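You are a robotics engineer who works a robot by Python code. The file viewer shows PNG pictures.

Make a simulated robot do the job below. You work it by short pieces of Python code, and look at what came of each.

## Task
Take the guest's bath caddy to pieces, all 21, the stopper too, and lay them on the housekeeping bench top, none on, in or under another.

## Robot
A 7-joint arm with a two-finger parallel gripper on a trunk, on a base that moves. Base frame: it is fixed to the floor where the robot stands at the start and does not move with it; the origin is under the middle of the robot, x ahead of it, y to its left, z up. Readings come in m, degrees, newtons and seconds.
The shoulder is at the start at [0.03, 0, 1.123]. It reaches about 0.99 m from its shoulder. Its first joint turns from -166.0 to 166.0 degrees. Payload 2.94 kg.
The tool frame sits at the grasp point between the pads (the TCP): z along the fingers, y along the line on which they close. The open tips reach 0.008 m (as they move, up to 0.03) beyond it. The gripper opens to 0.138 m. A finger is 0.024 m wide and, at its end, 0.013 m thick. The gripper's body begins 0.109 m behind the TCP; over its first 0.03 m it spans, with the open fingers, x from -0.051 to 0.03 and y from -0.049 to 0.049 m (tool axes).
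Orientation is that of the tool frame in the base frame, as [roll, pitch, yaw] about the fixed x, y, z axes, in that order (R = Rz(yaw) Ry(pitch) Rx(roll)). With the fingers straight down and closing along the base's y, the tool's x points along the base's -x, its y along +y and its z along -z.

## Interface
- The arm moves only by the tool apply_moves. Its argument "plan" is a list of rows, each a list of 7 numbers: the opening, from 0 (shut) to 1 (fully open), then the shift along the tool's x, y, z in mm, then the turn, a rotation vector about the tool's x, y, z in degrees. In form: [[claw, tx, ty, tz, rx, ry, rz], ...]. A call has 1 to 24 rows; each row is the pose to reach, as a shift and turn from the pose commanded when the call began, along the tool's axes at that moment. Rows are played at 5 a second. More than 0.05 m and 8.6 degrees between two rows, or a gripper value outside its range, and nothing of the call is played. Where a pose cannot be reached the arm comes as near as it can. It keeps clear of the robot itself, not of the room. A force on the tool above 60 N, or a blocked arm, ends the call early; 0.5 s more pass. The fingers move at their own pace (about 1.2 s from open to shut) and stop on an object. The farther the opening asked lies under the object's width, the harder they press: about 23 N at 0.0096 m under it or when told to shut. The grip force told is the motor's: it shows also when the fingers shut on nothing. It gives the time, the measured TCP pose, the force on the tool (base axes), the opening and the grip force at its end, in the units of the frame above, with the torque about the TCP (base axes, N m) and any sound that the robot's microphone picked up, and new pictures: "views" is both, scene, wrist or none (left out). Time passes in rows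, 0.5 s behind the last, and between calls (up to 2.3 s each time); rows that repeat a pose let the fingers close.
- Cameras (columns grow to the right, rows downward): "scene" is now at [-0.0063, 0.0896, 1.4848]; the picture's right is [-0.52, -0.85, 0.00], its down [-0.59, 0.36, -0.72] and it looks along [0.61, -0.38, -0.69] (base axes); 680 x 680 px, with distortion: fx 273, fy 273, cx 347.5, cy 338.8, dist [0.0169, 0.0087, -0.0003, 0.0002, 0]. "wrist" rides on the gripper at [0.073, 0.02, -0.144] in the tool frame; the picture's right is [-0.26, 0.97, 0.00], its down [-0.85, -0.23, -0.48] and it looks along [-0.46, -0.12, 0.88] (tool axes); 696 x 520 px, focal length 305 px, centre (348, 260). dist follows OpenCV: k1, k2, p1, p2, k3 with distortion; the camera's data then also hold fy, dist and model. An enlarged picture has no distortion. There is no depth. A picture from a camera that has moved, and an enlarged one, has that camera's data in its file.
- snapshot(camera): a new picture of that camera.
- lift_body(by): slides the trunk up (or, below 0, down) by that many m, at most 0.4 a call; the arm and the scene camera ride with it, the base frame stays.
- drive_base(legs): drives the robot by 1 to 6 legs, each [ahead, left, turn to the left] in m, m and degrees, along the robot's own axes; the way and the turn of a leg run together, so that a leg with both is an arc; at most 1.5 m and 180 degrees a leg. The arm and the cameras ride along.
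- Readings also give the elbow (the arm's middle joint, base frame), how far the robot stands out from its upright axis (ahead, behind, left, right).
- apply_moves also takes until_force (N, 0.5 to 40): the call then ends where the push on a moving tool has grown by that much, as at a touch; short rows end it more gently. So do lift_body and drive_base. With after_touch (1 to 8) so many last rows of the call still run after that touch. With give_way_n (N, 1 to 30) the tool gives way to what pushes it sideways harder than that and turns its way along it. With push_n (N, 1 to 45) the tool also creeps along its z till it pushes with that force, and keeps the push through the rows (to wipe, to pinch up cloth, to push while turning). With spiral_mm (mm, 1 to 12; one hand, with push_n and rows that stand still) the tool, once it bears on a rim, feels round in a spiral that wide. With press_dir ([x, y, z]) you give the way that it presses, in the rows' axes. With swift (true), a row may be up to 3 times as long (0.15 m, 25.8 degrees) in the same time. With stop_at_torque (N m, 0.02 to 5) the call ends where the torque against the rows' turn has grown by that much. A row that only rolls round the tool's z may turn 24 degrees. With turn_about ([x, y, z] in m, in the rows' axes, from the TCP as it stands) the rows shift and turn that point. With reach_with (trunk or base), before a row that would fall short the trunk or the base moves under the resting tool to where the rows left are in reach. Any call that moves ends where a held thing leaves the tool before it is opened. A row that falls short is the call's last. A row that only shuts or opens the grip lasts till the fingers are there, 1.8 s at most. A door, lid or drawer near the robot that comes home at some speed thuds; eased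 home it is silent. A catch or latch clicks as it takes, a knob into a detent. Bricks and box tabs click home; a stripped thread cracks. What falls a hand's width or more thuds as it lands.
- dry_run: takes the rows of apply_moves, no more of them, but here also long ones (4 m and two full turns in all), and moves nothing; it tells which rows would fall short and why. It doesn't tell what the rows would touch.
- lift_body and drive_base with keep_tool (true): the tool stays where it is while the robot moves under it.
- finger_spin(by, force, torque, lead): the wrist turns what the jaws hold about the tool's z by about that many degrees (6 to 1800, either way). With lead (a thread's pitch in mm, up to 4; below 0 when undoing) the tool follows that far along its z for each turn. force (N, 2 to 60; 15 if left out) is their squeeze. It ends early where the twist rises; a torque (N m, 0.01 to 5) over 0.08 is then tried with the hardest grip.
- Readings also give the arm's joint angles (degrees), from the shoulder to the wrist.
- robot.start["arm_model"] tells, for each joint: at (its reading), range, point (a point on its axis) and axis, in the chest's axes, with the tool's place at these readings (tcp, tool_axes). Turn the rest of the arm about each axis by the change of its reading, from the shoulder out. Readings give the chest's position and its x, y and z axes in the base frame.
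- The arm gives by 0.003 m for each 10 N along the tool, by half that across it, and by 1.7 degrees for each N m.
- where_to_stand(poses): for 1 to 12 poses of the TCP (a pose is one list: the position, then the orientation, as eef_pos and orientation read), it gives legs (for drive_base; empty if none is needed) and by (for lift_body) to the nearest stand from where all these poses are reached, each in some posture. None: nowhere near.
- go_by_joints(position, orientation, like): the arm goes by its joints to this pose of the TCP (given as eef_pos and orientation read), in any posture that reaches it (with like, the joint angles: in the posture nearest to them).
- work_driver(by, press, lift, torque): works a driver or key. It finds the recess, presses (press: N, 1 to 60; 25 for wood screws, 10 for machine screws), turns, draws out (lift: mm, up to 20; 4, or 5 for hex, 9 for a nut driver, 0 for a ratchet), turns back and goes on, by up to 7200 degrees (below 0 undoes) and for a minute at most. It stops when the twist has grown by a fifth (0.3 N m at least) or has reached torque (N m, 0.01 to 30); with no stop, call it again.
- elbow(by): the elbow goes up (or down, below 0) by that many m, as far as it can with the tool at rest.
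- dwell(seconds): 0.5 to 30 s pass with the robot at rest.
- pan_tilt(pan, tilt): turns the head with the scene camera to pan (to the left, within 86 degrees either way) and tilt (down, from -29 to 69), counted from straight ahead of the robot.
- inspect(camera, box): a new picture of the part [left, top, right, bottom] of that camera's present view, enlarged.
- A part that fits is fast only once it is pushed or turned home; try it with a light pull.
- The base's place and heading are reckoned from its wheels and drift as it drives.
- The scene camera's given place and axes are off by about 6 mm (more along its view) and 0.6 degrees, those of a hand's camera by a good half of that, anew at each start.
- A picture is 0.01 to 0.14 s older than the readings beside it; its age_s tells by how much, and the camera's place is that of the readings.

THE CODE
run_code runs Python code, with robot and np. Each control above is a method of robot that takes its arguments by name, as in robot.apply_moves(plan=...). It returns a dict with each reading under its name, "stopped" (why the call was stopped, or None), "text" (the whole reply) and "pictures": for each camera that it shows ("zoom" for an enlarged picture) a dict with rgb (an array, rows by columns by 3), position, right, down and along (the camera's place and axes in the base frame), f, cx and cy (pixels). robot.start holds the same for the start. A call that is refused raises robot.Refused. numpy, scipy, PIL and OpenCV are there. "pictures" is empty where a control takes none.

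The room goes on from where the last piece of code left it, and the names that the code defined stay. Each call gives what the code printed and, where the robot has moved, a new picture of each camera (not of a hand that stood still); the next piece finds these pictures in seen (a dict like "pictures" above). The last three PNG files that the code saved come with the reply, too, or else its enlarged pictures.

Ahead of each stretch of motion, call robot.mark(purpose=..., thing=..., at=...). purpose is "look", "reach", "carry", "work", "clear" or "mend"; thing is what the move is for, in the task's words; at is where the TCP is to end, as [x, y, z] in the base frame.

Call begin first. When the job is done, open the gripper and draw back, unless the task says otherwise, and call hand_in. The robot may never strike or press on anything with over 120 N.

Request:
begin()

```text
The code runs in /workdir/runs/start0.
time_s: 0.0
eef_pos: [0.1465, -0.3209, 1.1151]
orientation: [-180.0, 0.0, 179.9]
ft_force: [0.5, 1.0, -0.1]
wrist_torque: [-0.01, 0.03, 0.01]
width: 0.1376
gripper_force: 0.1
joint angles: [61.3, -4.8, -8.3, 116.4, -0.7, 68.3, -69.2]
elbow: [0.0274, -0.0048, 1.4876]
trunk travel left (down, up): [-0.343, 0.11]
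robot x, y, heading: [-0.0012, -0.0011, 0.1]
stands out: [0.283, 0.283, 0.283, 0.415]
chest position: [0.0002, 0.0, 1.123]
chest axes: [[1.0, 0.0, 0.0], [0.0, 1.0, 0.0], [0.0, 0.0, 1.0]]
head pan, tilt: [-31.6, 43.8]
at 0 s; pictures: scene, wrist
```

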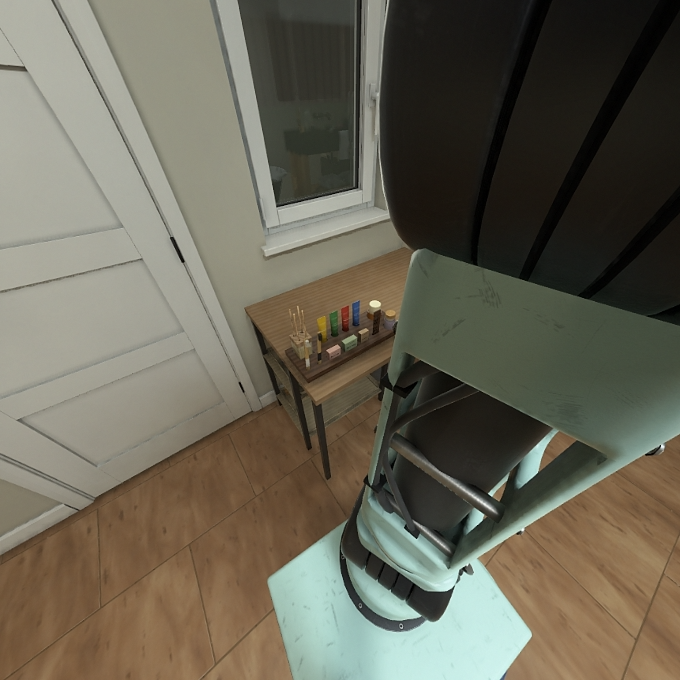

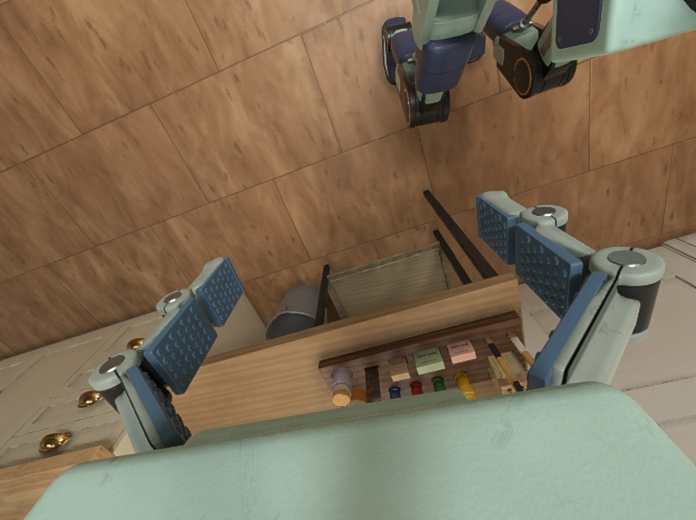

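```python
import json
print({k:v for k,v in robot.start.items() if k not in ('pictures','text')})
for k,p in robot.start['pictures'].items():
    print(k,{a:b for a,b in p.items() if a!='rgb'})
r=robot.inspect(camera='scene',box=[275,275,405,405])
z1=r['pictures']['zoom']
print({a:b for a,b in z1.items() if a!='rgb'}, z1['rgb'].shape)
r=robot.inspect(camera='wrist',box=[310,260,550,440])
z2=r['pictures']['zoom']
```

```text
{'stopped': None, 'time_s': 0.0, 'eef_pos': [0.1465, -0.3209, 1.1151], 'orientation': [-180.0, 0.0, 179.9], 'ft_force': [0.5, 1.0, -0.1], 'wrist_torque': [-0.01, 0.03, 0.01], 'width': 0.1376, 'gripper_force': 0.1, 'joint angles': [61.3, -4.8, -8.3, 116.4, -0.7, 68.3, -69.2], 'elbow': [0.0274, -0.0048, 1.4876], 'trunk travel left (down, up)': [-0.343, 0.11], 'robot x, y, heading': [-0.0012, -0.0011, 0.1], 'stands out': [0.283, 0.283, 0.283, 0.415], 'chest position': [0.0002, 0.0, 1.123], 'chest axes': [[1.0, 0.0, 0.0], [0.0, 1.0, 0.0], [0.0, 0.0, 1.0]], 'head pan, tilt': [-31.6, 43.8], 'arm_model': {'at': [61.26, -4.76, -8.27, 116.38, -0.73, 68.33, -69.22], 'range': [[-164.0, 164.0], [-84.0, 118.0], [-147.0, 147.0], [2.0, 147.0], [-164.0, 164.0], [-115.0, 115.0], [-172.0, 172.0]], 'point': [[0.03, 0.0, -0.14], [0.03, 0.0, 0.0], [0.0257, 0.0078, 0.1076], [0.0276, -0.0058, 0.3616], [0.0685, -0.115, 0.352], [0.147, -0.3218, 0.2641], [0.147, -0.3218, 0.1941]], 'axis': [[0.0, 0.0, -1.0], [0.8768, 0.4809, 0.0], [-0.0399, 0.0727, 0.9966], [0.9366, 0.3502, 0.0119], [0.3296, -0.8689, -0.3692], [0.935, 0.3547, 0.0], [0.0001, 0.0, -1.0]], 'slides': [False, False, False, False, False, False, False], 'tcp': [0.147, -0.3219, -0.0079], 'tool_axes': [[-1.0, 0.0, -0.0001], [0.0, 1.0, 0.0], [0.0001, 0.0, -1.0]]}}
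scene {'position': array([-0.0063,  0.0896,  1.4848]), 'right': array([-0.5243, -0.8515,  0.    ]), 'down': array([-0.5891,  0.3627, -0.722 ]), 'along': array([ 0.6148, -0.3786, -0.6919]), 'f': 273.0, 'cx': 347.5, 'cy': 338.8, 'fy': 273.0, 'dist': array([ 0.0169,  0.0087, -0.0003,  0.0002,  0.    ]), 'model': 'radial', 'age_s': 0.099}
wrist {'position': array([ 0.0752, -0.3033,  1.26  ]), 'right': array([ 2.623e-01,  9.650e-01, -5.000e-04]), 'down': array([ 0.8486, -0.2303,  0.4763]), 'along': array([ 0.4594, -0.1254, -0.8794]), 'f': 304.7, 'cx': 348.0, 'cy': 260.0, 'age_s': 0.099}
{'position': array([-0.0063,  0.0896,  1.4848]), 'right': array([-0.5243, -0.8515,  0.    ]), 'down': array([-0.5891,  0.3627, -0.722 ]), 'along': array([ 0.6148, -0.3786, -0.6919]), 'f': 1429.4, 'cx': 379.0, 'cy': 333.7, 'age_s': 0.099} (680, 680, 3)
at 0 s; pictures: 002_zoom.png, 003_zoom.png
```

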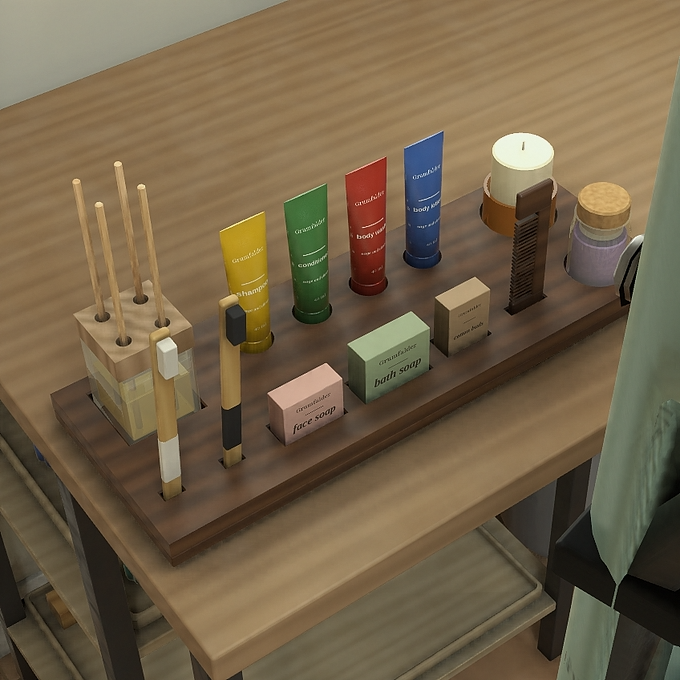

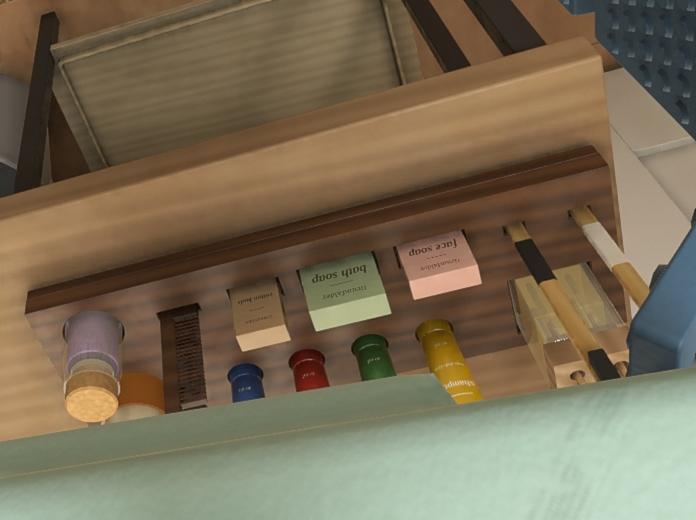

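```python
from PIL import Image
def zoom(cam,box,name=None):
    r=robot.inspect(camera=cam,box=list(box)); z=r['pictures']['zoom']
    if name: Image.fromarray(z['rgb']).save(name)
    return z
za=zoom('scene',[280,300,340,360],'a.png')
zb=zoom('scene',[355,290,405,340],'b.png')
zc=zoom('scene',[280,335,340,395],'c.png')
```

```text
at 0 s; pictures: a.png, b.png, c.png
```

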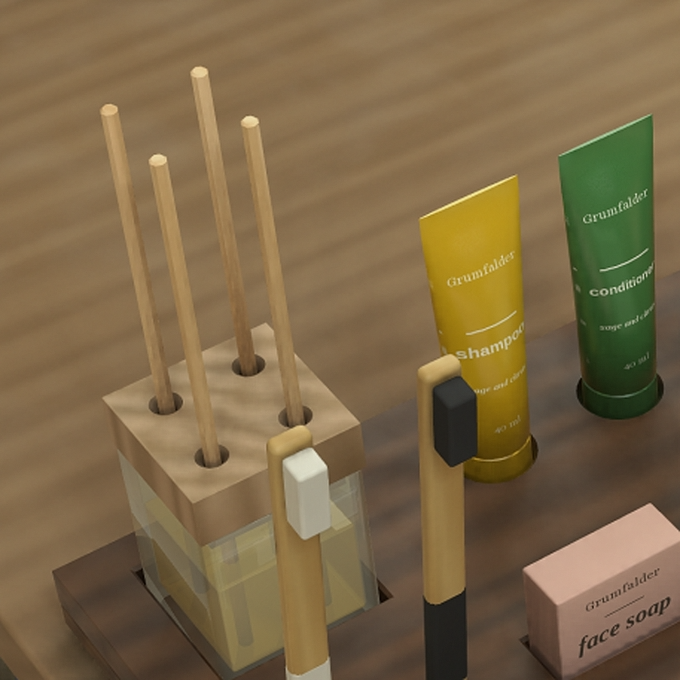

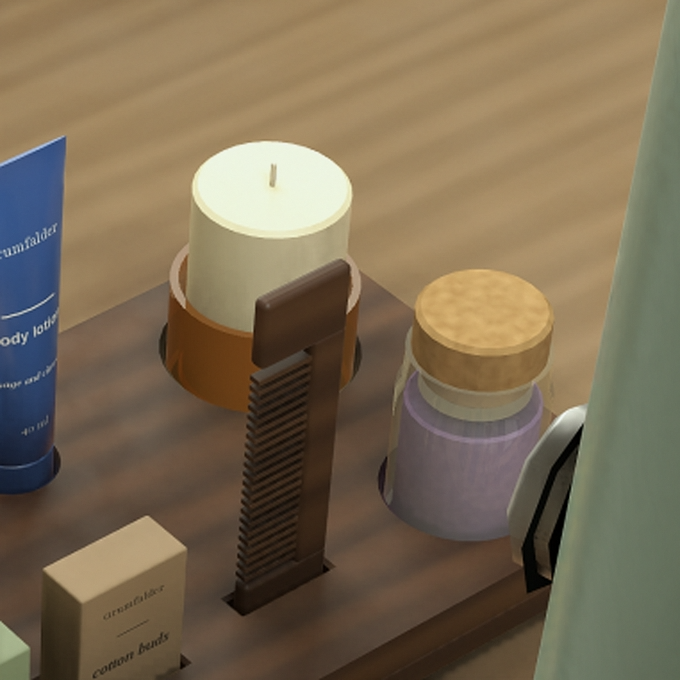

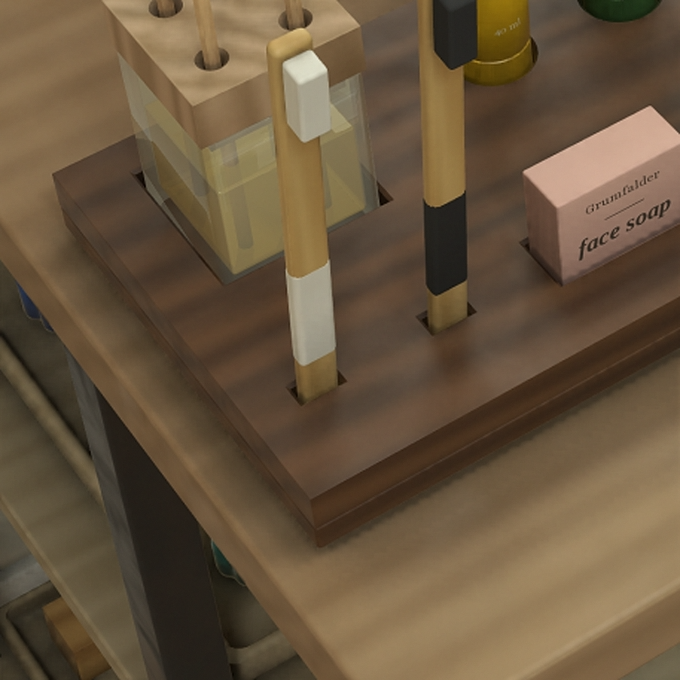

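```python
import cv2
from scipy.spatial.transform import Rotation as Rot
np.set_printoptions(precision=4,suppress=True,linewidth=150)
def ray(p,u,v):
    f=p['f']; fy=p.get('fy',f)
    x=(u-p['cx'])/f; y=(v-p['cy'])/fy
    if p.get('dist') is not None:
        K=np.array([[f,0,p['cx']],[0,fy,p['cy']],[0,0,1.]])
        x,y=cv2.undistortPoints(np.array([[[u,v]]],float),K,np.array(p['dist'],float))[0,0]
    d=x*np.array(p['right'])+y*np.array(p['down'])+np.array(p['along'])
    return np.array(p['position'],float), d/np.linalg.norm(d)
def proj(p,P):
    P=np.atleast_2d(P)-np.array(p['position'])
    c=np.stack([P@p['right'],P@p['down'],P@p['along']],1)
    f=p['f']; fy=p.get('fy',f)
    if p.get('dist') is not None:
        K=np.array([[f,0,p['cx']],[0,fy,p['cy']],[0,0,1.]])
        o=cv2.projectPoints(c,np.zeros(3),np.zeros(3),K,np.array(p['dist'],float))[0][:,0]
    else:
        o=np.stack([p['cx']+f*c[:,0]/c[:,2],p['cy']+fy*c[:,1]/c[:,2]],1)
    return o if len(o)>1 else o[0]
def onz(p,u,v,z):
    o,d=ray(p,u,v); return o+d*(z-o[2])/d[2]
def tri(*obs):
    A=np.zeros((3,3)); b=np.zeros(3); rs=[ray(*o) for o in obs]
    for o,d in rs:
        M=np.eye(3)-np.outer(d,d); A+=M; b+=M@o
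    P=np.linalg.solve(A,b)
    e=[np.linalg.norm(np.cross(P-o,d)) for o,d in rs]
    return P,np.round(np.array(e)*1000,1)
print('tray corner',tri((z1,170,543),(z2,608,166)))
print('stopper top',tri((z1,604,197),(z2,91,404)))
print('face soap FL top',tri((z1,284,411),(z2,478,264)))
print('face soap FR top',tri((z1,343,379),(z2,410,282)))
print('bath FR top',tri((z1,431,325),(z2,310,311)))
print('bath FL top',tri((z1,365,361),(z2,385,293)))
print('table corner',tri((z1,212,662),(z2,599,55)))
print('brush socket',tri((z1,232,462),(z2,515,232)))
print('tray far',tri((z1,560,183),(z2,30,312)))
```

```text
tray corner (array([ 0.518 , -0.0844,  0.7995]), array([3.5, 3.5]))
stopper top (array([ 0.5789, -0.4546,  0.8653]), array([0.2, 0.2]))
face soap FL top (array([ 0.5496, -0.1823,  0.8316]), array([3., 3.]))
face soap FR top (array([ 0.553 , -0.2274,  0.8329]), array([2.8, 2.8]))
bath FR top (array([ 0.5557, -0.2964,  0.8413]), array([0.9, 0.9]))
bath FL top (array([ 0.5551, -0.2453,  0.837 ]), array([2.1, 2.1]))
table corner (array([ 0.4503, -0.0752,  0.7685]), array([4.3, 4.3]))
brush socket (array([ 0.5572, -0.1467,  0.8005]), array([5.3, 5.3]))
tray far (array([ 0.7169, -0.553 ,  0.6973]), array([41., 41.]))
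at 0 s; pictures: none, as the robot has not moved
```

```python
S0=robot.start['pictures']['scene']; W0=robot.start['pictures']['wrist']
for uv in [(517,278),(170,368),(110,448),(0,470),(120,455)]:
    print(uv,onz(W0,*uv,0.77))
for uv in [(246,307),(316,401),(407,247),(386,360)]:
    print(uv,onz(S0,*uv,0.77))
zd=zoom('wrist',[0,230,380,520],'a.png')
ze=zoom('wrist',[460,320,550,400],'b.png')
zf=zoom('wrist',[315,345,395,415],'c.png')
```

```text
(517, 278) [ 0.4521 -0.0753  0.77  ]
(170, 368) [ 0.4939 -0.835   0.77  ]
(110, 448) [ 0.7268 -1.1585  0.77  ]
(0, 470) [ 0.738  -1.5371  0.77  ]
(120, 455) [ 0.7632 -1.1523  0.77  ]
(246, 307) [ 1.0254 -0.0338  0.77  ]
(316, 401) [ 0.4454 -0.0756  0.77  ]
(407, 247) [ 1.1032 -0.9988  0.77  ]
(386, 360) [ 0.4669 -0.36    0.77  ]
at 0 s; pictures: a.png, b.png, c.png
```

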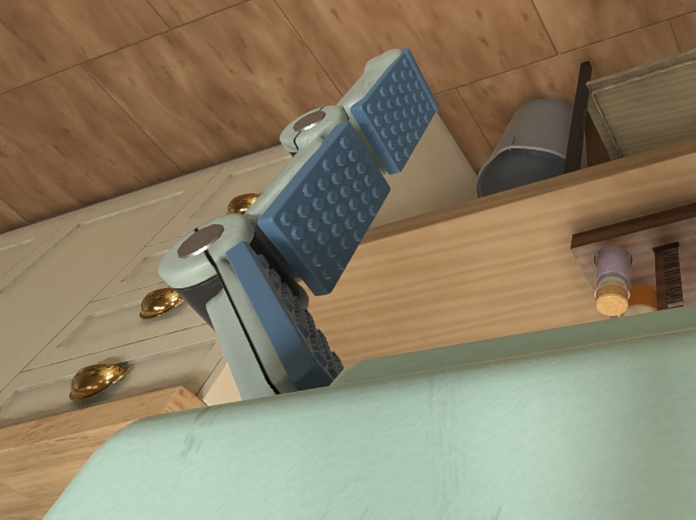

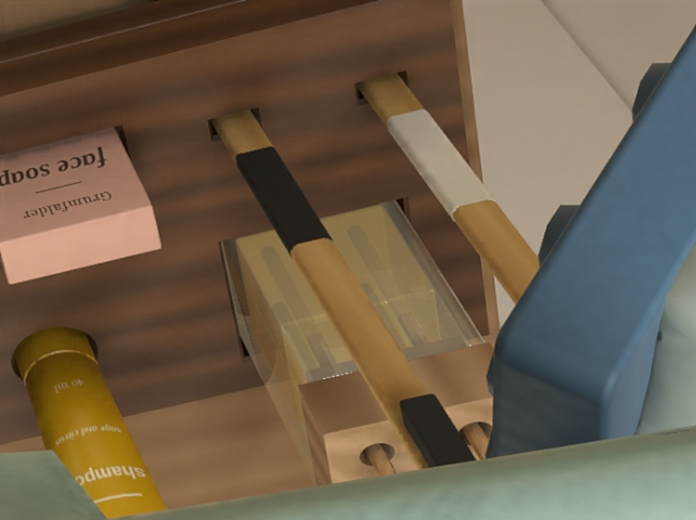

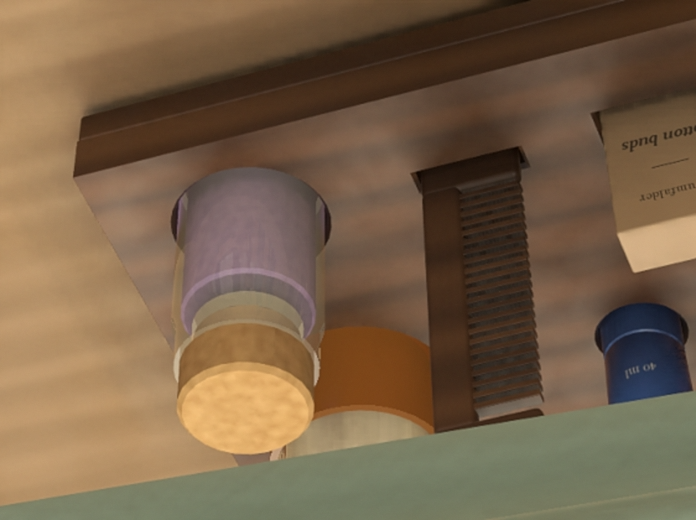

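```python
for n,uv,z in [('cab',(0,360),0),('cab',(160,313),0),('cabcorner',(243,288),0),('binbase',(305,285),0),('binrim',(290,312),0.3),('leg',(427,192),0),('leg2',(437,232),0),('leg3',(326,266),0)]:
    print(n,onz(W0,*uv,z))
print(robot.where_to_stand(poses=[[0.65,-0.12,0.87,180,0,180],[0.6,-0.9,0.82,180,0,180],[0.78,-0.6,0.82,180,0,180]]))
```

```text
cab [ 0.8396 -2.5758  0.    ]
cab [ 0.7796 -1.5073  0.    ]
cabcorner [ 0.7493 -1.0259  0.    ]
binbase [ 0.813  -0.7239  0.    ]
binrim [ 0.742  -0.7224  0.3   ]
leg [ 0.5072 -0.0781  0.    ]
leg2 [ 0.7003 -0.0609  0.    ]
leg3 [ 0.7373 -0.5924  0.    ]
{'stopped': None, 'text': 'legs: [[0.225, -0.45, 0.0]]\nby: 0.0', 'legs': [[0.225, -0.45, 0.0]], 'by': 0.0, 'pictures': {}}
at 0 s; pictures: scene, wrist
```

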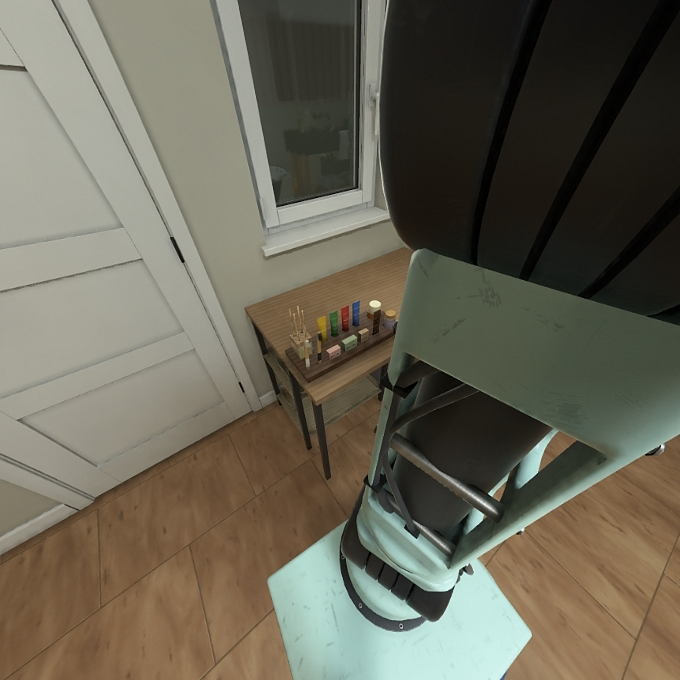

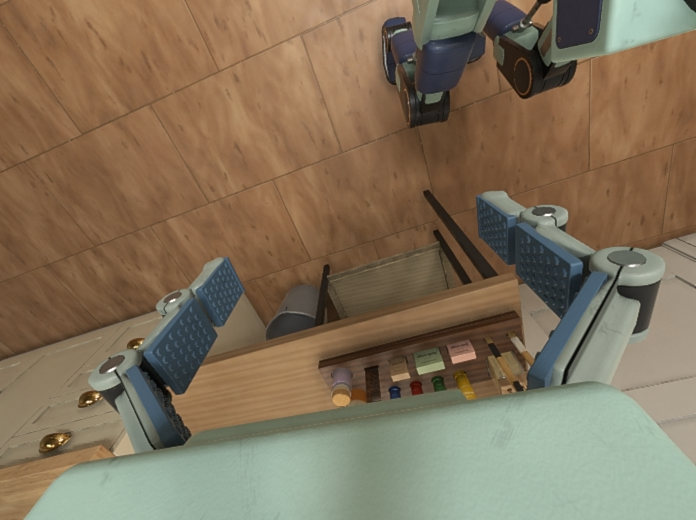

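```python
from scipy.optimize import least_squares
AM=robot.start['arm_model']
Q0=np.array(AM['at']); PT=np.array(AM['point']); AX=np.array(AM['axis']); AX=AX/np.linalg.norm(AX,axis=1)[:,None]; RG=np.array(AM['range'])
def fk(q,full=False):
    R=np.eye(3); t=np.zeros(3); pts=[]
    for i in range(7):
        pts.append(R@PT[i]+t)
        Ri=Rot.from_rotvec(AX[i]*np.radians(q[i]-Q0[i])).as_matrix()
        t=t+R@(PT[i]-Ri@PT[i]); R=R@Ri
    P=R@np.array(AM['tcp'])+t; Rt=R@np.array(AM['tool_axes']).T
    return (P,Rt,np.array(pts)) if full else (P,Rt)
def ik(P,R,q0,chest,head):
    Rc=Rot.from_euler('z',head,degrees=True).as_matrix()
    Pc=Rc.T@(np.array(P)-chest); Rr=Rc.T@R
    def f(q):
        p,r=fk(q)
        return np.r_[(p-Pc)*1000,Rot.from_matrix(r@Rr.T).as_rotvec()*300,(q-q0)*0.003]
    s=least_squares(f,np.clip(q0,RG[:,0]+.1,RG[:,1]-.1),bounds=(RG[:,0],RG[:,1]))
    return s.x,np.linalg.norm(s.fun[:6])
RD=np.diag([-1.,1,-1])
def ori(yaw=0,tilt=0):
    # yaw: heading of the hand (camera behind it); tilt>0: fingers point forward along the heading
    return (Rot.from_euler('z',yaw,degrees=True)*Rot.from_euler('y',-tilt,degrees=True)).as_matrix()@RD
print(ori(0,45)[:,2])
print(fk(np.array([0,90,0,2,0,0,0]),True))
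ch=np.array([0.145,-0.47,1.123]); q=np.array([0,30,0,90,0,60,0.])
for P,y,t in [([0.65,-0.12,0.87],3,0),([0.65,-0.12,1.0],3,0),([0.6,-0.9,0.82],3,0),([0.7,-0.85,0.82],3,0),([0.78,-0.6,0.82],3,0),([0.82,-0.4,0.82],3,0),([0.55,-0.11,0.93],3,60),([0.55,-0.11,0.93],3,45),([0.65,-0.11,0.95],3,60),([0.65,-0.11,1.05],3,60),([0.65,-0.7,0.8],3,-30),([0.65,-0.7,0.8],3,-45),([0.78,-0.3,0.8],-87,-30),([0.78,-0.3,0.8],93,-30)]:
    s,e=ik(P,ori(y,t),q,ch,3.3); print(P,y,t,s.round(0),round(e,1))
```

```text
[ 0.7071  0.     -0.7071]
(array([ 1.0128,  0.    , -0.0219]), array([[-0.0349, -0.0002,  0.9994],
       [-0.0002,  1.    ,  0.0002],
       [-0.9994, -0.0002, -0.0349]]), array([[ 0.03  ,  0.    , -0.14  ],
       [ 0.03  ,  0.    ,  0.    ],
       [ 0.138 , -0.    , -0.0001],
       [ 0.39  ,  0.    , -0.0343],
       [ 0.5031,  0.    , -0.0041],
       [ 0.7409,  0.0001, -0.0124],
       [ 0.8109,  0.0001, -0.0148]]))
[0.65, -0.12, 0.87] 3 0 [-33.  49.  -0.  80.   0.  51.  33.] 0.0
[0.65, -0.12, 1.0] 3 0 [-31.  39.   3.  74.  -2.  67.  34.] 0.0
[0.6, -0.9, 0.82] 3 0 [ 49.  56.   1.  74.  -1.  49. -48.] 0.0
[0.7, -0.85, 0.82] 3 0 [ 40.  63.   1.  60.  -1.  57. -39.] 0.0
[0.78, -0.6, 0.82] 3 0 [ 16.  58.   0.  70.  -0.  51. -15.] 0.0
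[0.82, -0.4, 0.82] 3 0 [-3. 63. -0. 60.  0. 57.  3.] 0.0
[0.55, -0.11, 0.93] 3 60 [-62.  37.   3. 127.  75. -56. -19.] 0.0
[0.55, -0.11, 0.93] 3 45 [-110.   51.  -63.  124.   27.    6.   42.] 0.0
[0.65, -0.11, 0.95] 3 60 [-55.  37.  -4. 118.  69. -46. -26.] 0.0
[0.65, -0.11, 1.05] 3 60 [-108.   54.  -76.  118.   27.    4.   35.] 0.0
[0.65, -0.7, 0.8] 3 -30 [ 21.  70.  -5.  57.  -7.  81. -21.] 0.0
[0.65, -0.7, 0.8] 3 -45 [ 20.  95. -17.  12.  -0. 115. -25.] 1.4
[0.78, -0.3, 0.8] -87 -30 [ 1. 63.  1. 70. 37. 53. 65.] 0.0
[0.78, -0.3, 0.8] 93 -30 [-24.  74.  -0.  48. -28.  73. -54.] 0.0
at 0 s; pictures: none, as the robot has not moved
```

```python
robot.mark(purpose='reach',thing='bath caddy',at=[0.305,-0.78,1.115])
r=robot.drive_base(legs=[[0.125,-0.475,3.3]])
print(r['text']); S1=r['pictures']['scene']; Image.fromarray(S1['rgb']).save('a.png')
robot.mark(purpose='look',thing='bath caddy',at=r['eef_pos'])
r=robot.pan_tilt(pan=5,tilt=52)
print(r['text']); S2=r['pictures']['scene']
LAST=r
```

```text
time_s: 4.5
eef_pos: [0.3044, -0.7882, 1.1155]
orientation: [179.9, 0.0, -176.9]
ft_force: [-0.1, -0.9, -0.4]
wrist_torque: [0.06, 0.03, 0.01]
width: 0.1376
gripper_force: 0.1
joint angles: [61.3, -4.7, -8.3, 116.4, -0.7, 68.4, -69.2]
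elbow: [0.1689, -0.4803, 1.4818]
trunk travel left (down, up): [-0.343, 0.11]
robot x, y, heading: [0.1423, -0.474, 3.1]
stands out: [0.283, 0.283, 0.283, 0.415]
chest position: [0.1402, -0.4759, 1.1227]
chest axes: [[0.9985, 0.0543, -0.0001], [-0.0543, 0.9985, 0.0006], [0.0001, -0.0006, 1.0]]
head pan, tilt: [-31.6, 43.8]
time_s: 6.6
eef_pos: [0.3034, -0.7882, 1.1145]
orientation: [180.0, 0.0, -176.9]
ft_force: [0.9, -0.3, 0.0]
wrist_torque: [-0.02, -0.04, -0.02]
width: 0.1376
gripper_force: 0.1
joint angles: [61.3, -4.8, -8.3, 116.4, -0.7, 68.3, -69.2]
elbow: [0.1677, -0.4807, 1.4843]
trunk travel left (down, up): [-0.343, 0.11]
robot x, y, heading: [0.1422, -0.4737, 3.1]
stands out: [0.283, 0.283, 0.283, 0.415]
chest position: [0.1405, -0.4747, 1.1231]
chest axes: [[0.9985, 0.0543, 0.0], [-0.0543, 0.9985, 0.0], [0.0, 0.0, 1.0]]
head pan, tilt: [5.0, 52.1]
at 7 s; pictures: scene, wrist, a.png
```

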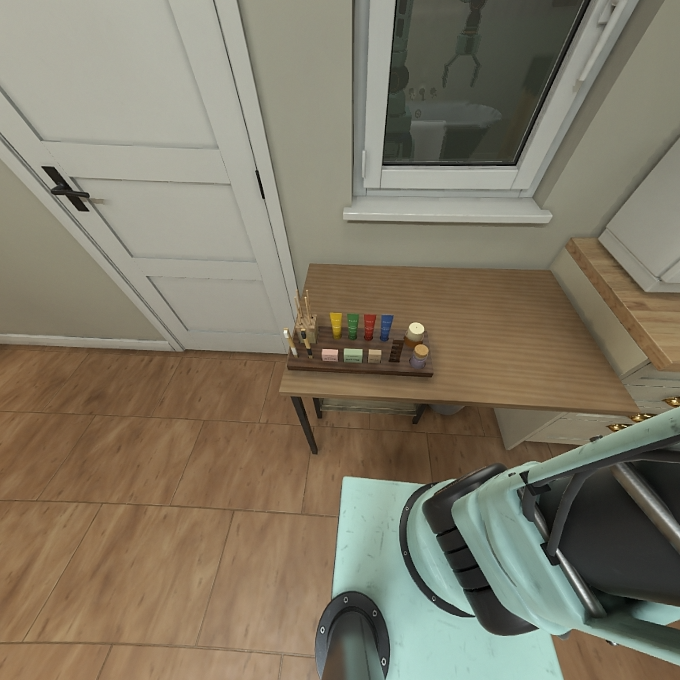

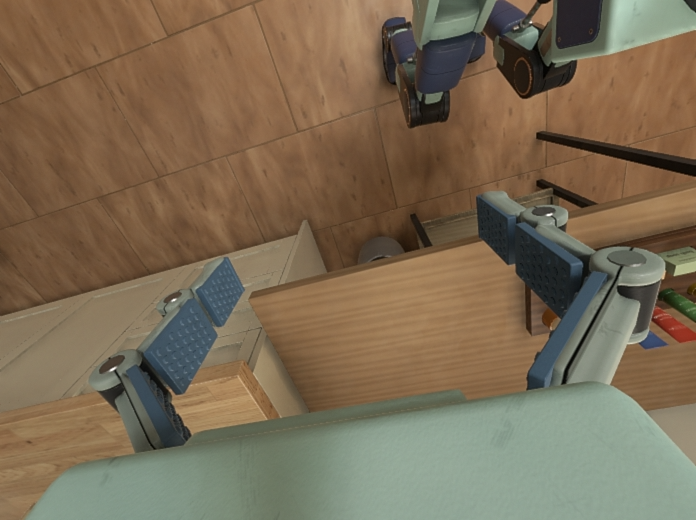

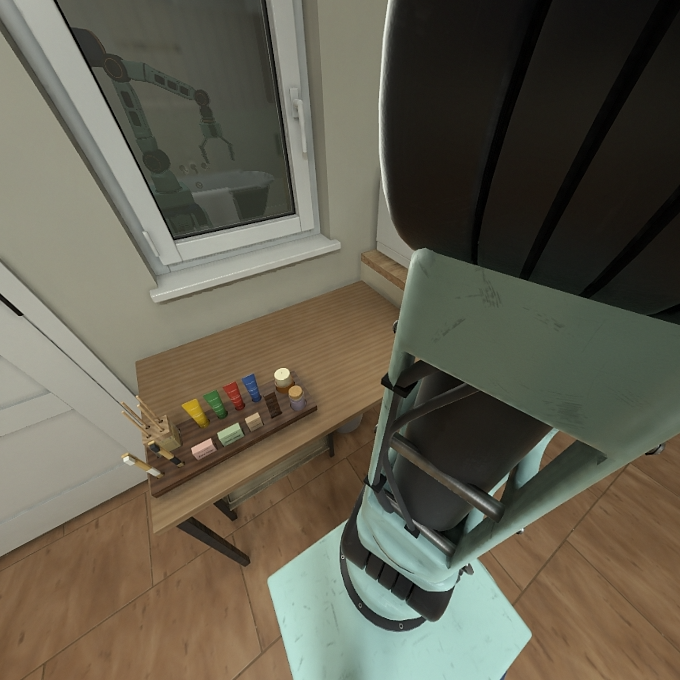

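```python
W2=seen['wrist']; S2=seen['scene']
g1=zoom('scene',[270,285,360,375],'a.png')
g2=zoom('scene',[355,298,440,383],'b.png')
g0=zoom('scene',[265,250,445,430],'c.png')
for uv in [(279,394),(310,264),(551,270),(640,412)]: print(onz(S2,*uv,0.77))
print(onz(W2,250,298,0.77))
print({a:b for a,b in S2.items() if a!='rgb'})
```

```text
[ 0.4501 -0.0932  0.77  ]
[ 1.0389 -0.0474  0.77  ]
[ 1.1311 -1.0113  0.77  ]
[ 0.5388 -1.0526  0.77  ]
[ 0.5313 -1.0347  0.77  ]
{'position': array([ 0.1303, -0.3335,  1.4728]), 'right': array([ 0.141, -0.99 ,  0.   ]), 'down': array([-0.781 , -0.1112, -0.6145]), 'along': array([ 0.6084,  0.0866, -0.7889]), 'f': 273.0, 'cx': 347.5, 'cy': 338.8, 'fy': 273.0, 'dist': array([ 0.0169,  0.0087, -0.0003,  0.0002,  0.    ]), 'model': 'radial', 'age_s': 0.115}
at 7 s; pictures: a.png, b.png, c.png
```

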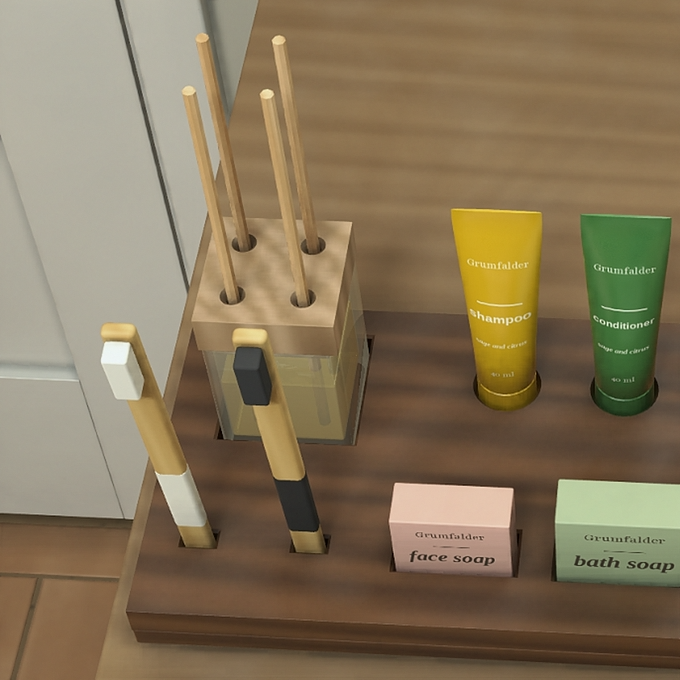

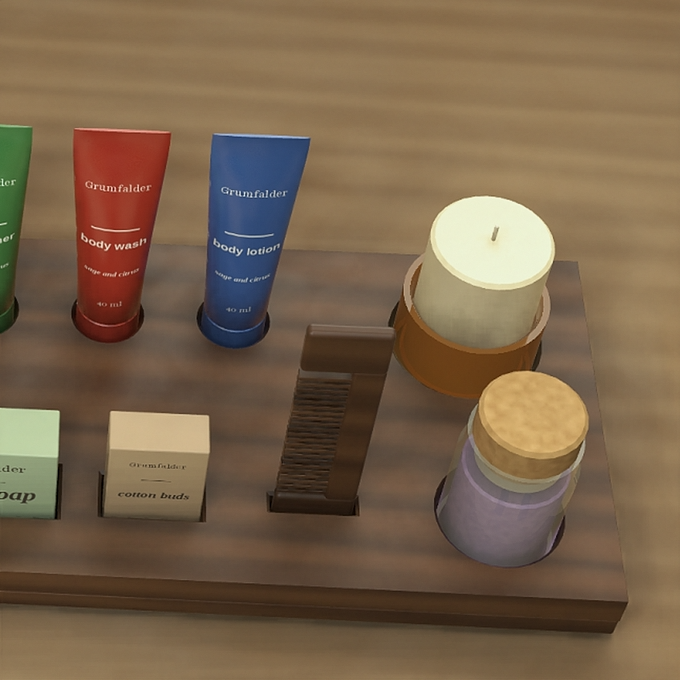

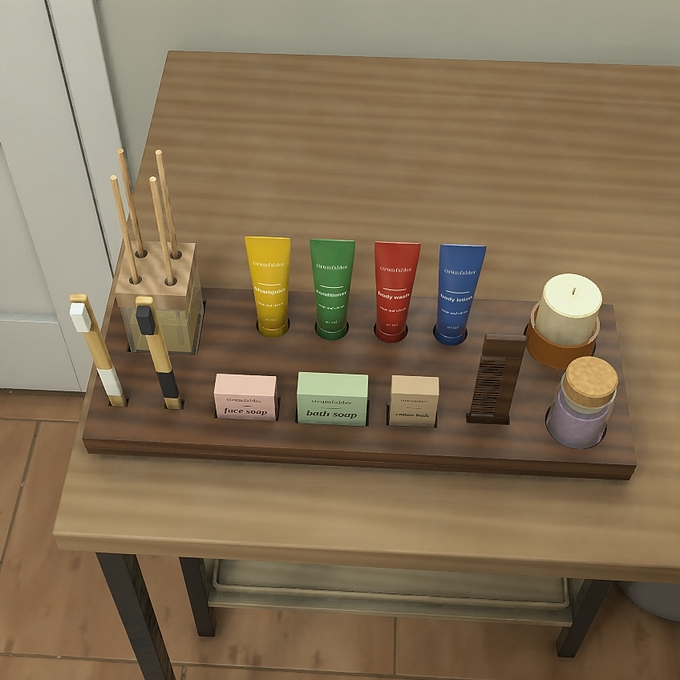

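```python
fL=zoom('wrist',[110,250,300,392],'a.png')
fR=zoom('wrist',[440,180,630,322],'b.png')
gd=zoom('scene',[288,310,328,350],'c.png')
```

```text
at 7 s; pictures: a.png, b.png, c.png
```

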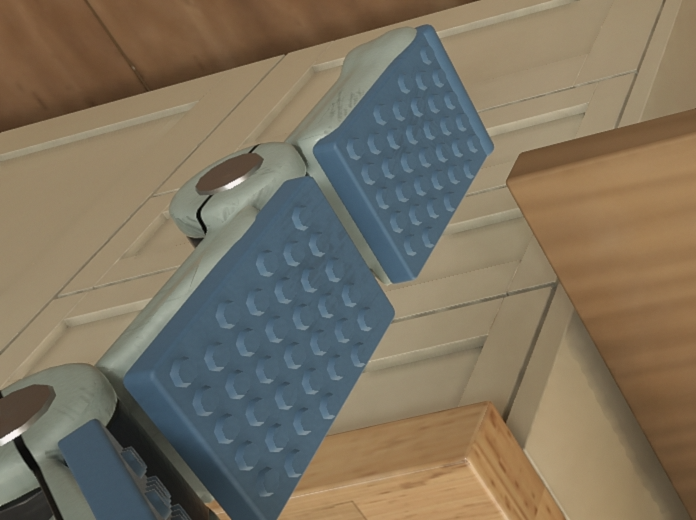

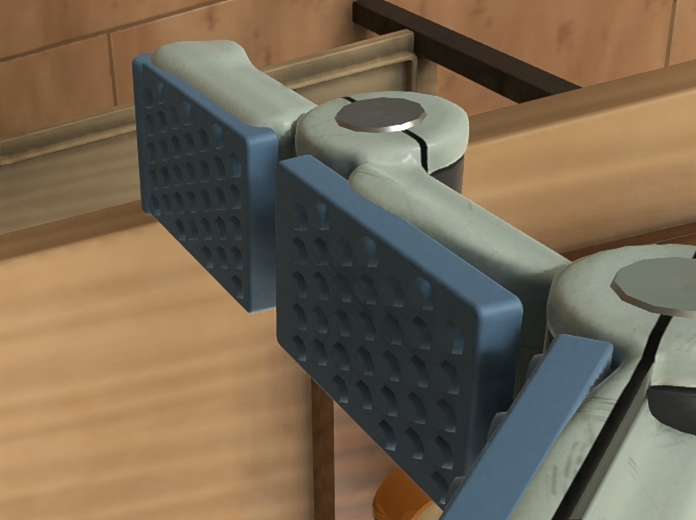

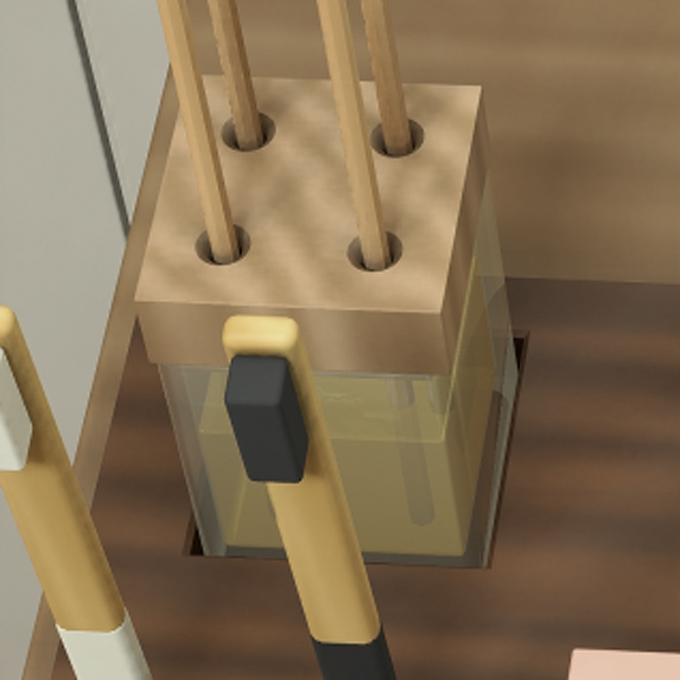

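```python
def pose_of(r): return np.array(r['eef_pos']),Rot.from_euler('xyz',r['orientation'],degrees=True).as_matrix()
def intool(p,r):
    P,R=pose_of(r); q={k:v for k,v in p.items()}
    q['position']=R.T@(p['position']-P)
    for k in('right','down','along'): q[k]=R.T@p[k]
    return q
def onplane(p,u,v,n,c):
    o,d=ray(p,u,v); n=np.array(n,float); return o+d*(c-o@n)/(d@n)
tl=intool(fL,LAST); tr=intool(fR,LAST)
print({a:b for a,b in tl.items() if a!='rgb'})
for uv in [(430,24),(496,148),(415,281),(326,141),(311,175),(396,313),(150,371)]: print('L',uv,onplane(tl,*uv,[0,1,0],-0.0688)*1000)
for uv in [(132,56),(142,210),(250,313),(248,135),(276,161),(277,341),(478,312)]: print('R',uv,onplane(tr,*uv,[0,1,0],0.0688)*1000)
# features seen from both stands
F={
'trayFL':[(z1,170,543),(z2,608,166),(g1,126,613)],
'trayFR':[(zf,74,177),(g2,628,601)],
'trayBR':[(g2,579,262)],
'stopper':[(zb,484,309),(zf,246,412),(g2,534,410)],
'wick':[(zb,273,186),(g2,494,240)],
'faceFL':[(z1,284,411),(ze,159,228),(g1,390,513)],
'faceFR':[(z1,343,379),(ze,2,258),(g1,516,518)],
'reedFL':[(za,158,159),(g1,189,90)],
'reedFR':[(za,250,121),(g1,267,94)],
'reedBL':[(za,109,109),(g1,202,37)],
'reedBR':[(za,199,71),(g1,279,40)],
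'difFL':[(za,192,502),(gd,135,299)],
'difFR':[(za,360,420),(gd,440,311),(ze,323,435)],
'difBR':[(za,266,323),(gd,482,86)],
'yelL':[(za,420,218),(g1,452,210)],'yelR':[(za,517,176),(g1,542,213)],
'grnL':[(za,559,156),(g1,581,215)],'grnR':[(za,652,115),(g1,671,218)],
'redL':[(z1,346,174),(g2,74,129)],'redR':[(z1,386,157),(g2,170,133)],
'bluL':[(z1,404,147),(g2,213,135)],'bluR':[(zb,65,136),(g2,310,138)],
'brW':[(za,290,434),(g1,119,329)],'brB':[(za,439,362),(g1,250,334)],
'combL':[(zb,261,303),(g2,308,329)],'combR':[(zb,347,262),(g2,395,332)],
'budFL':[(zb,82,598),(g2,106,450)],'budFR':[(zb,187,548),(g2,210,454)],
}
old=[id(x) for x in (z1,z2,za,zb,zc,ze,zf)]
def moved(p,x):
    if id(p) not in old: return p
    R=Rot.from_euler('z',x[2],degrees=True).as_matrix(); q=dict(p); c=np.array([0.6,-0.3,0])
    q['position']=R@(p['position']-c)+c+[x[0],x[1],0]
    for k in('right','down','along'): q[k]=R@p[k]
    return q
def res(x):
    o=[]
    for k,v in F.items():
        if len(v)<2: continue
        ob=[(moved(p,x),a,b) for p,a,b in v]; P,_=tri(*ob)
        for p,a,b in ob:
            oo,d=ray(p,a,b); o+=list(np.cross(P-oo,d)*1000)
    return np.r_[o,x[0]*100,x[1]*100,x[2]]
s=least_squares(res,[0,0,0.]); print(s.x,np.sqrt(np.mean(s.fun**2)))
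for k,v in F.items():
    if len(v)>1: print(k,*tri(*[(moved(p,s.x),a,b) for p,a,b in v]))
```

```text
{'position': array([ 0.0719,  0.0184, -0.1448]), 'right': array([-0.2641,  0.9645, -0.0007]), 'down': array([-0.8483, -0.2326, -0.4758]), 'along': array([-0.459 , -0.125 ,  0.8796]), 'f': 1115.8, 'cx': 871.7, 'cy': 36.6, 'age_s': 0.116}
L (430, 24) [ 12.2542 -68.8      8.3304]
L (496, 148) [-11.9442 -68.8      8.6743]
L (415, 281) [-10.104  -68.8    -26.2686]
L (326, 141) [ 14.207  -68.8    -26.9931]
L (311, 175) [ 12.9739 -68.8    -32.672 ]
L (396, 313) [ -9.8266 -68.8    -32.8809]
L (150, 371) [ 14.1209 -68.8    -66.227 ]
R (132, 56) [12.328  68.8     5.0433]
R (142, 210) [-11.8921  68.8      5.7174]
R (250, 313) [ -9.8008  68.8    -28.7639]
R (248, 135) [ 13.7395  68.8    -29.4433]
R (276, 161) [ 13.1906  68.8    -35.7508]
R (277, 341) [ -9.7109  68.8    -35.4209]
R (478, 312) [ 13.5582  68.8    -68.5287]
[ 0.0114 -0.0165  0.1609] 1.038331411354824
trayFL [ 0.5258 -0.1009  0.8017] [2.7 4.6 2. ]
trayFR [ 0.5575 -0.5152  0.8066] [2.1 2.1]
stopper [ 0.5914 -0.4719  0.8654] [0.7 1.1 1. ]
wick [ 0.6733 -0.462   0.8575] [0.1 0.1]
faceFL [ 0.5602 -0.1987  0.8368] [6.2 6.4 0.4]
faceFR [ 0.5659 -0.2446  0.8342] [5.  4.5 0.7]
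reedFL [ 0.6287 -0.1247  0.9783] [0.4 0.4]
reedFR [ 0.6304 -0.1518  0.9786] [0.3 0.3]
reedBL [ 0.6557 -0.1222  0.978 ] [0.5 0.5]
reedBR [ 0.6582 -0.1494  0.9781] [0.3 0.3]
difFL [ 0.6141 -0.1128  0.8704] [0.5 0.5]
difFR [ 0.6189 -0.1685  0.8728] [1.9 1.5 3.3]
difBR [ 0.6734 -0.1628  0.8698] [0.8 0.8]
yelL [ 0.6549 -0.2081  0.9035] [0.3 0.3]
yelR [ 0.6583 -0.242   0.9029] [0.5 0.5]
grnL [ 0.6589 -0.2568  0.9038] [0.3 0.3]
grnR [ 0.6618 -0.2906  0.9038] [0.5 0.5]
redL [ 0.662  -0.3055  0.9053] [0.1 0.1]
redR [ 0.6665 -0.3393  0.9034] [0.3 0.3]
bluL [ 0.6669 -0.3543  0.9051] [0.3 0.3]
bluR [ 0.6709 -0.3885  0.9038] [0.2 0.2]
brW [ 0.5429 -0.1194  0.951 ] [0.1 0.1]
brB [ 0.5464 -0.1629  0.9518] [0. 0.]
combL [ 0.5849 -0.3911  0.9041] [0.1 0.1]
combR [ 0.5873 -0.4195  0.9042] [0.2 0.2]
budFL [ 0.5689 -0.3293  0.8451] [0.5 0.5]
budFR [ 0.5747 -0.3656  0.841 ] [0.1 0.1]
at 7 s; pictures: none, as the robot has not moved
```

```python
WMAX=138.
def lerp(A,B,t):
    return (A[0]+(B[0]-A[0])*t, A[1]@Rot.from_rotvec(Rot.from_matrix(A[1].T@B[1]).as_rotvec()*t).as_matrix())
def dist(A,B):
    return max(np.linalg.norm(B[0]-A[0])/0.05, np.degrees(Rot.from_matrix(A[1].T@B[1]).magnitude())/8.6)
def WP(P,R,w,v=0.93,b=0.8): return dict(T=(np.array(P,float),R),w=w,v=v,b=b)
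def plan(start,wps,acc=0.36):
    T=[start]+[w['T'] for w in wps]; L=[max(dist(T[i],T[i+1]),1e-6) for i in range(len(wps))]
    pts=[(start,0)]
    for i,w in enumerate(wps):
        def bl(j,side):
            b=wps[j]['b']; b=b[side] if isinstance(b,(tuple,list)) else b
            k=j+side
            return min(b/L[k], 0.95 if (k==0 or k==len(wps)-1) else 0.5)
        a=0 if i==0 else bl(i-1,1); e=0 if i==len(wps)-1 else bl(i,0)
        for t in np.linspace(a,1-e,max(3,int(L[i]*20)))[1:]: pts.append((lerp(T[i],T[i+1],t),i))
        if i<len(wps)-1 and e>0:
            A=lerp(T[i],T[i+1],1-e); C=lerp(T[i+1],T[i+2],bl(i,1))
            for t in np.linspace(0,1,31)[1:]: pts.append((lerp(lerp(A,T[i+1],t),lerp(T[i+1],C,t),t),i if t<0.5 else i+1))
    ds=np.array([max(dist(pts[k][0],pts[k+1][0]),1e-7) for k in range(len(pts)-1)])
    v=np.array([wps[i]['v'] for _,i in pts],float); v[0]=0.05; v[-1]=0.02
    for k in range(len(ds)): v[k+1]=min(v[k+1],np.sqrt(v[k]**2+2*acc*ds[k]))
    for k in range(len(ds))[::-1]: v[k]=min(v[k],np.sqrt(v[k+1]**2+2*acc*0.7*ds[k]))
    t=np.r_[0,np.cumsum(2*ds/(v[1:]+v[:-1]))]; n=max(1,int(np.ceil(t[-1]))); out=[]
    for tt in np.linspace(0,t[-1],n+1)[1:]:
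        k=min(np.searchsorted(t,tt)-1,len(ds)-1)
        out.append((lerp(pts[k][0],pts[k+1][0],(tt-t[k])/(t[k+1]-t[k])),wps[pts[k+1][1]]['w']))
    return out
def rows_of(start,seq):
    P0,R0=start
    return [[float(np.clip(w/WMAX,0,1))]+list(map(float,R0.T@(T[0]-P0)*1000))+list(map(float,np.degrees(Rot.from_matrix(R0.T@T[1]).as_rotvec()))) for T,w in seq]
CMD=pose_of(LAST); LOG=[]
def brief(r):
    P,R=pose_of(r)
    extra=[l for l in r['text'].split('\n') if l.split(':')[0] not in ('time_s','eef_pos','orientation','ft_force','wrist_torque','width','gripper_force','joint angles','elbow','trunk travel left (down, up)','robot x, y, heading','stands out','chest position','chest axes','head pan, tilt')]
    print('t',r['time_s'],'P',P,'err',((P-CMD[0])*1000).round(1),np.degrees(Rot.from_matrix(R@CMD[1].T).as_rotvec()).round(1),'F',r['ft_force'],'w',r['width'],'g',r['gripper_force'],'q',np.round(r['joint angles']).astype(int),'stop',r['stopped'],extra)
def play(seq,**kw):
    global CMD,LAST
    for i in range(0,len(seq),24):
        part=seq[i:i+24]
        r=robot.apply_moves(plan=rows_of(CMD,part),**kw); LAST=r
        CMD=part[-1][0]; LOG.append((CMD,r)); print(len(part),'rows',end=' '); brief(r)
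        if r['stopped']:
            CMD=pose_of(r); break
    return r
def go(wps,tail=(),**kw):
    seq=plan(CMD,wps); seq+=[(seq[-1][0],w) for w in tail]
    return play(seq,**kw)
def dry(wps,start=None):
    seq=plan(start or CMD,wps); print(len(seq),'rows')
    if len(seq)>23: seq=seq[::-2][::-1]
    if start: seq=[(start,seq[0][1])]+seq
    print(robot.dry_run(plan=rows_of(CMD,seq))['text'])
def mark(p,t,at): robot.mark(purpose=p,thing=t,at=[round(float(a),4) for a in at])
HD=5.0
R0=ori(HD,0)
mark('reach','stopper',[0.591,-0.472,0.88])
r=go([WP([0.51,-0.57,1.01],R0,58)],views='both')
A1=r['pictures']['wrist']; rA1=r
print(proj(A1,[0.591,-0.472,0.865]))
```

```text
10 rows t 10.7 P [ 0.5099 -0.5704  1.0111] err [-0.1 -0.4  1.1] [-0.3 -0.  -0.2] F [-0.1, -0.7, 0.4] w 0.0577 g 0.0 q [-10   5 -30 125   3  50 -24] stop None ["joints allow a turn about the tool's z of: [200.0, -150.0]"]
[456.3628 243.112 ]
at 11 s; pictures: scene, wrist
```

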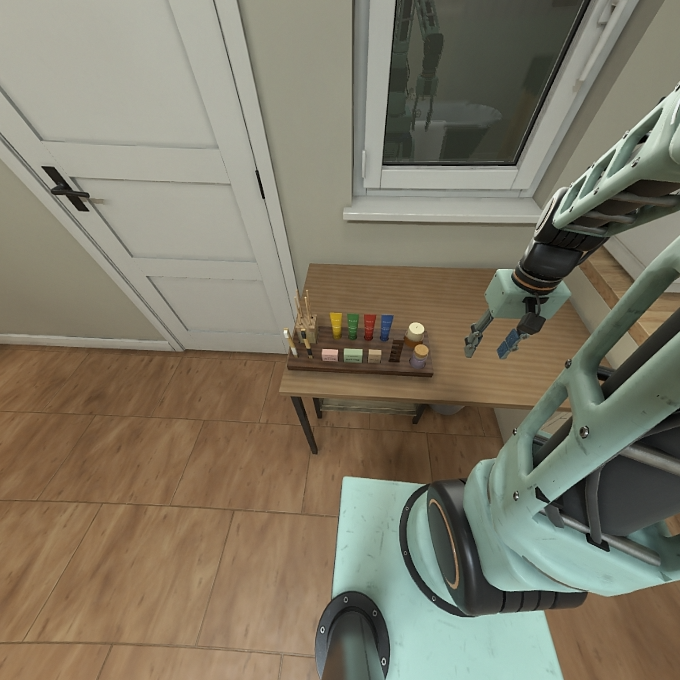

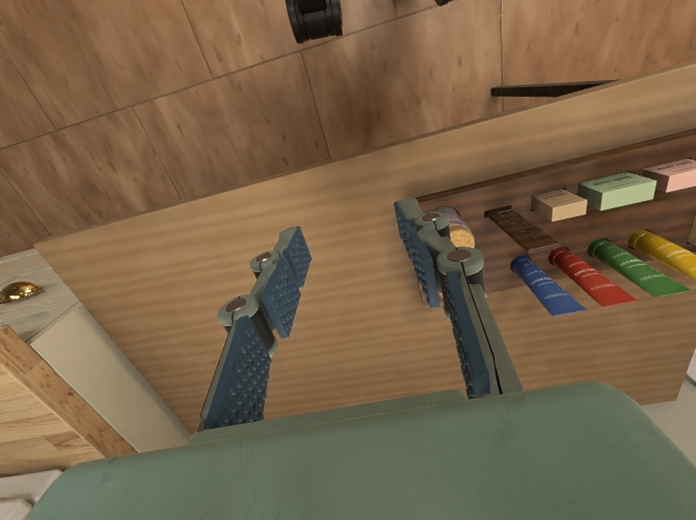

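```python
a1=zoom('wrist',[470,150,696,320],'a.png')
a1f=zoom('wrist',[270,160,490,324],'b.png')
sg=zoom('scene',[450,250,580,380],'c.png')
```

```text
at 11 s; pictures: a.png, b.png, c.png
```

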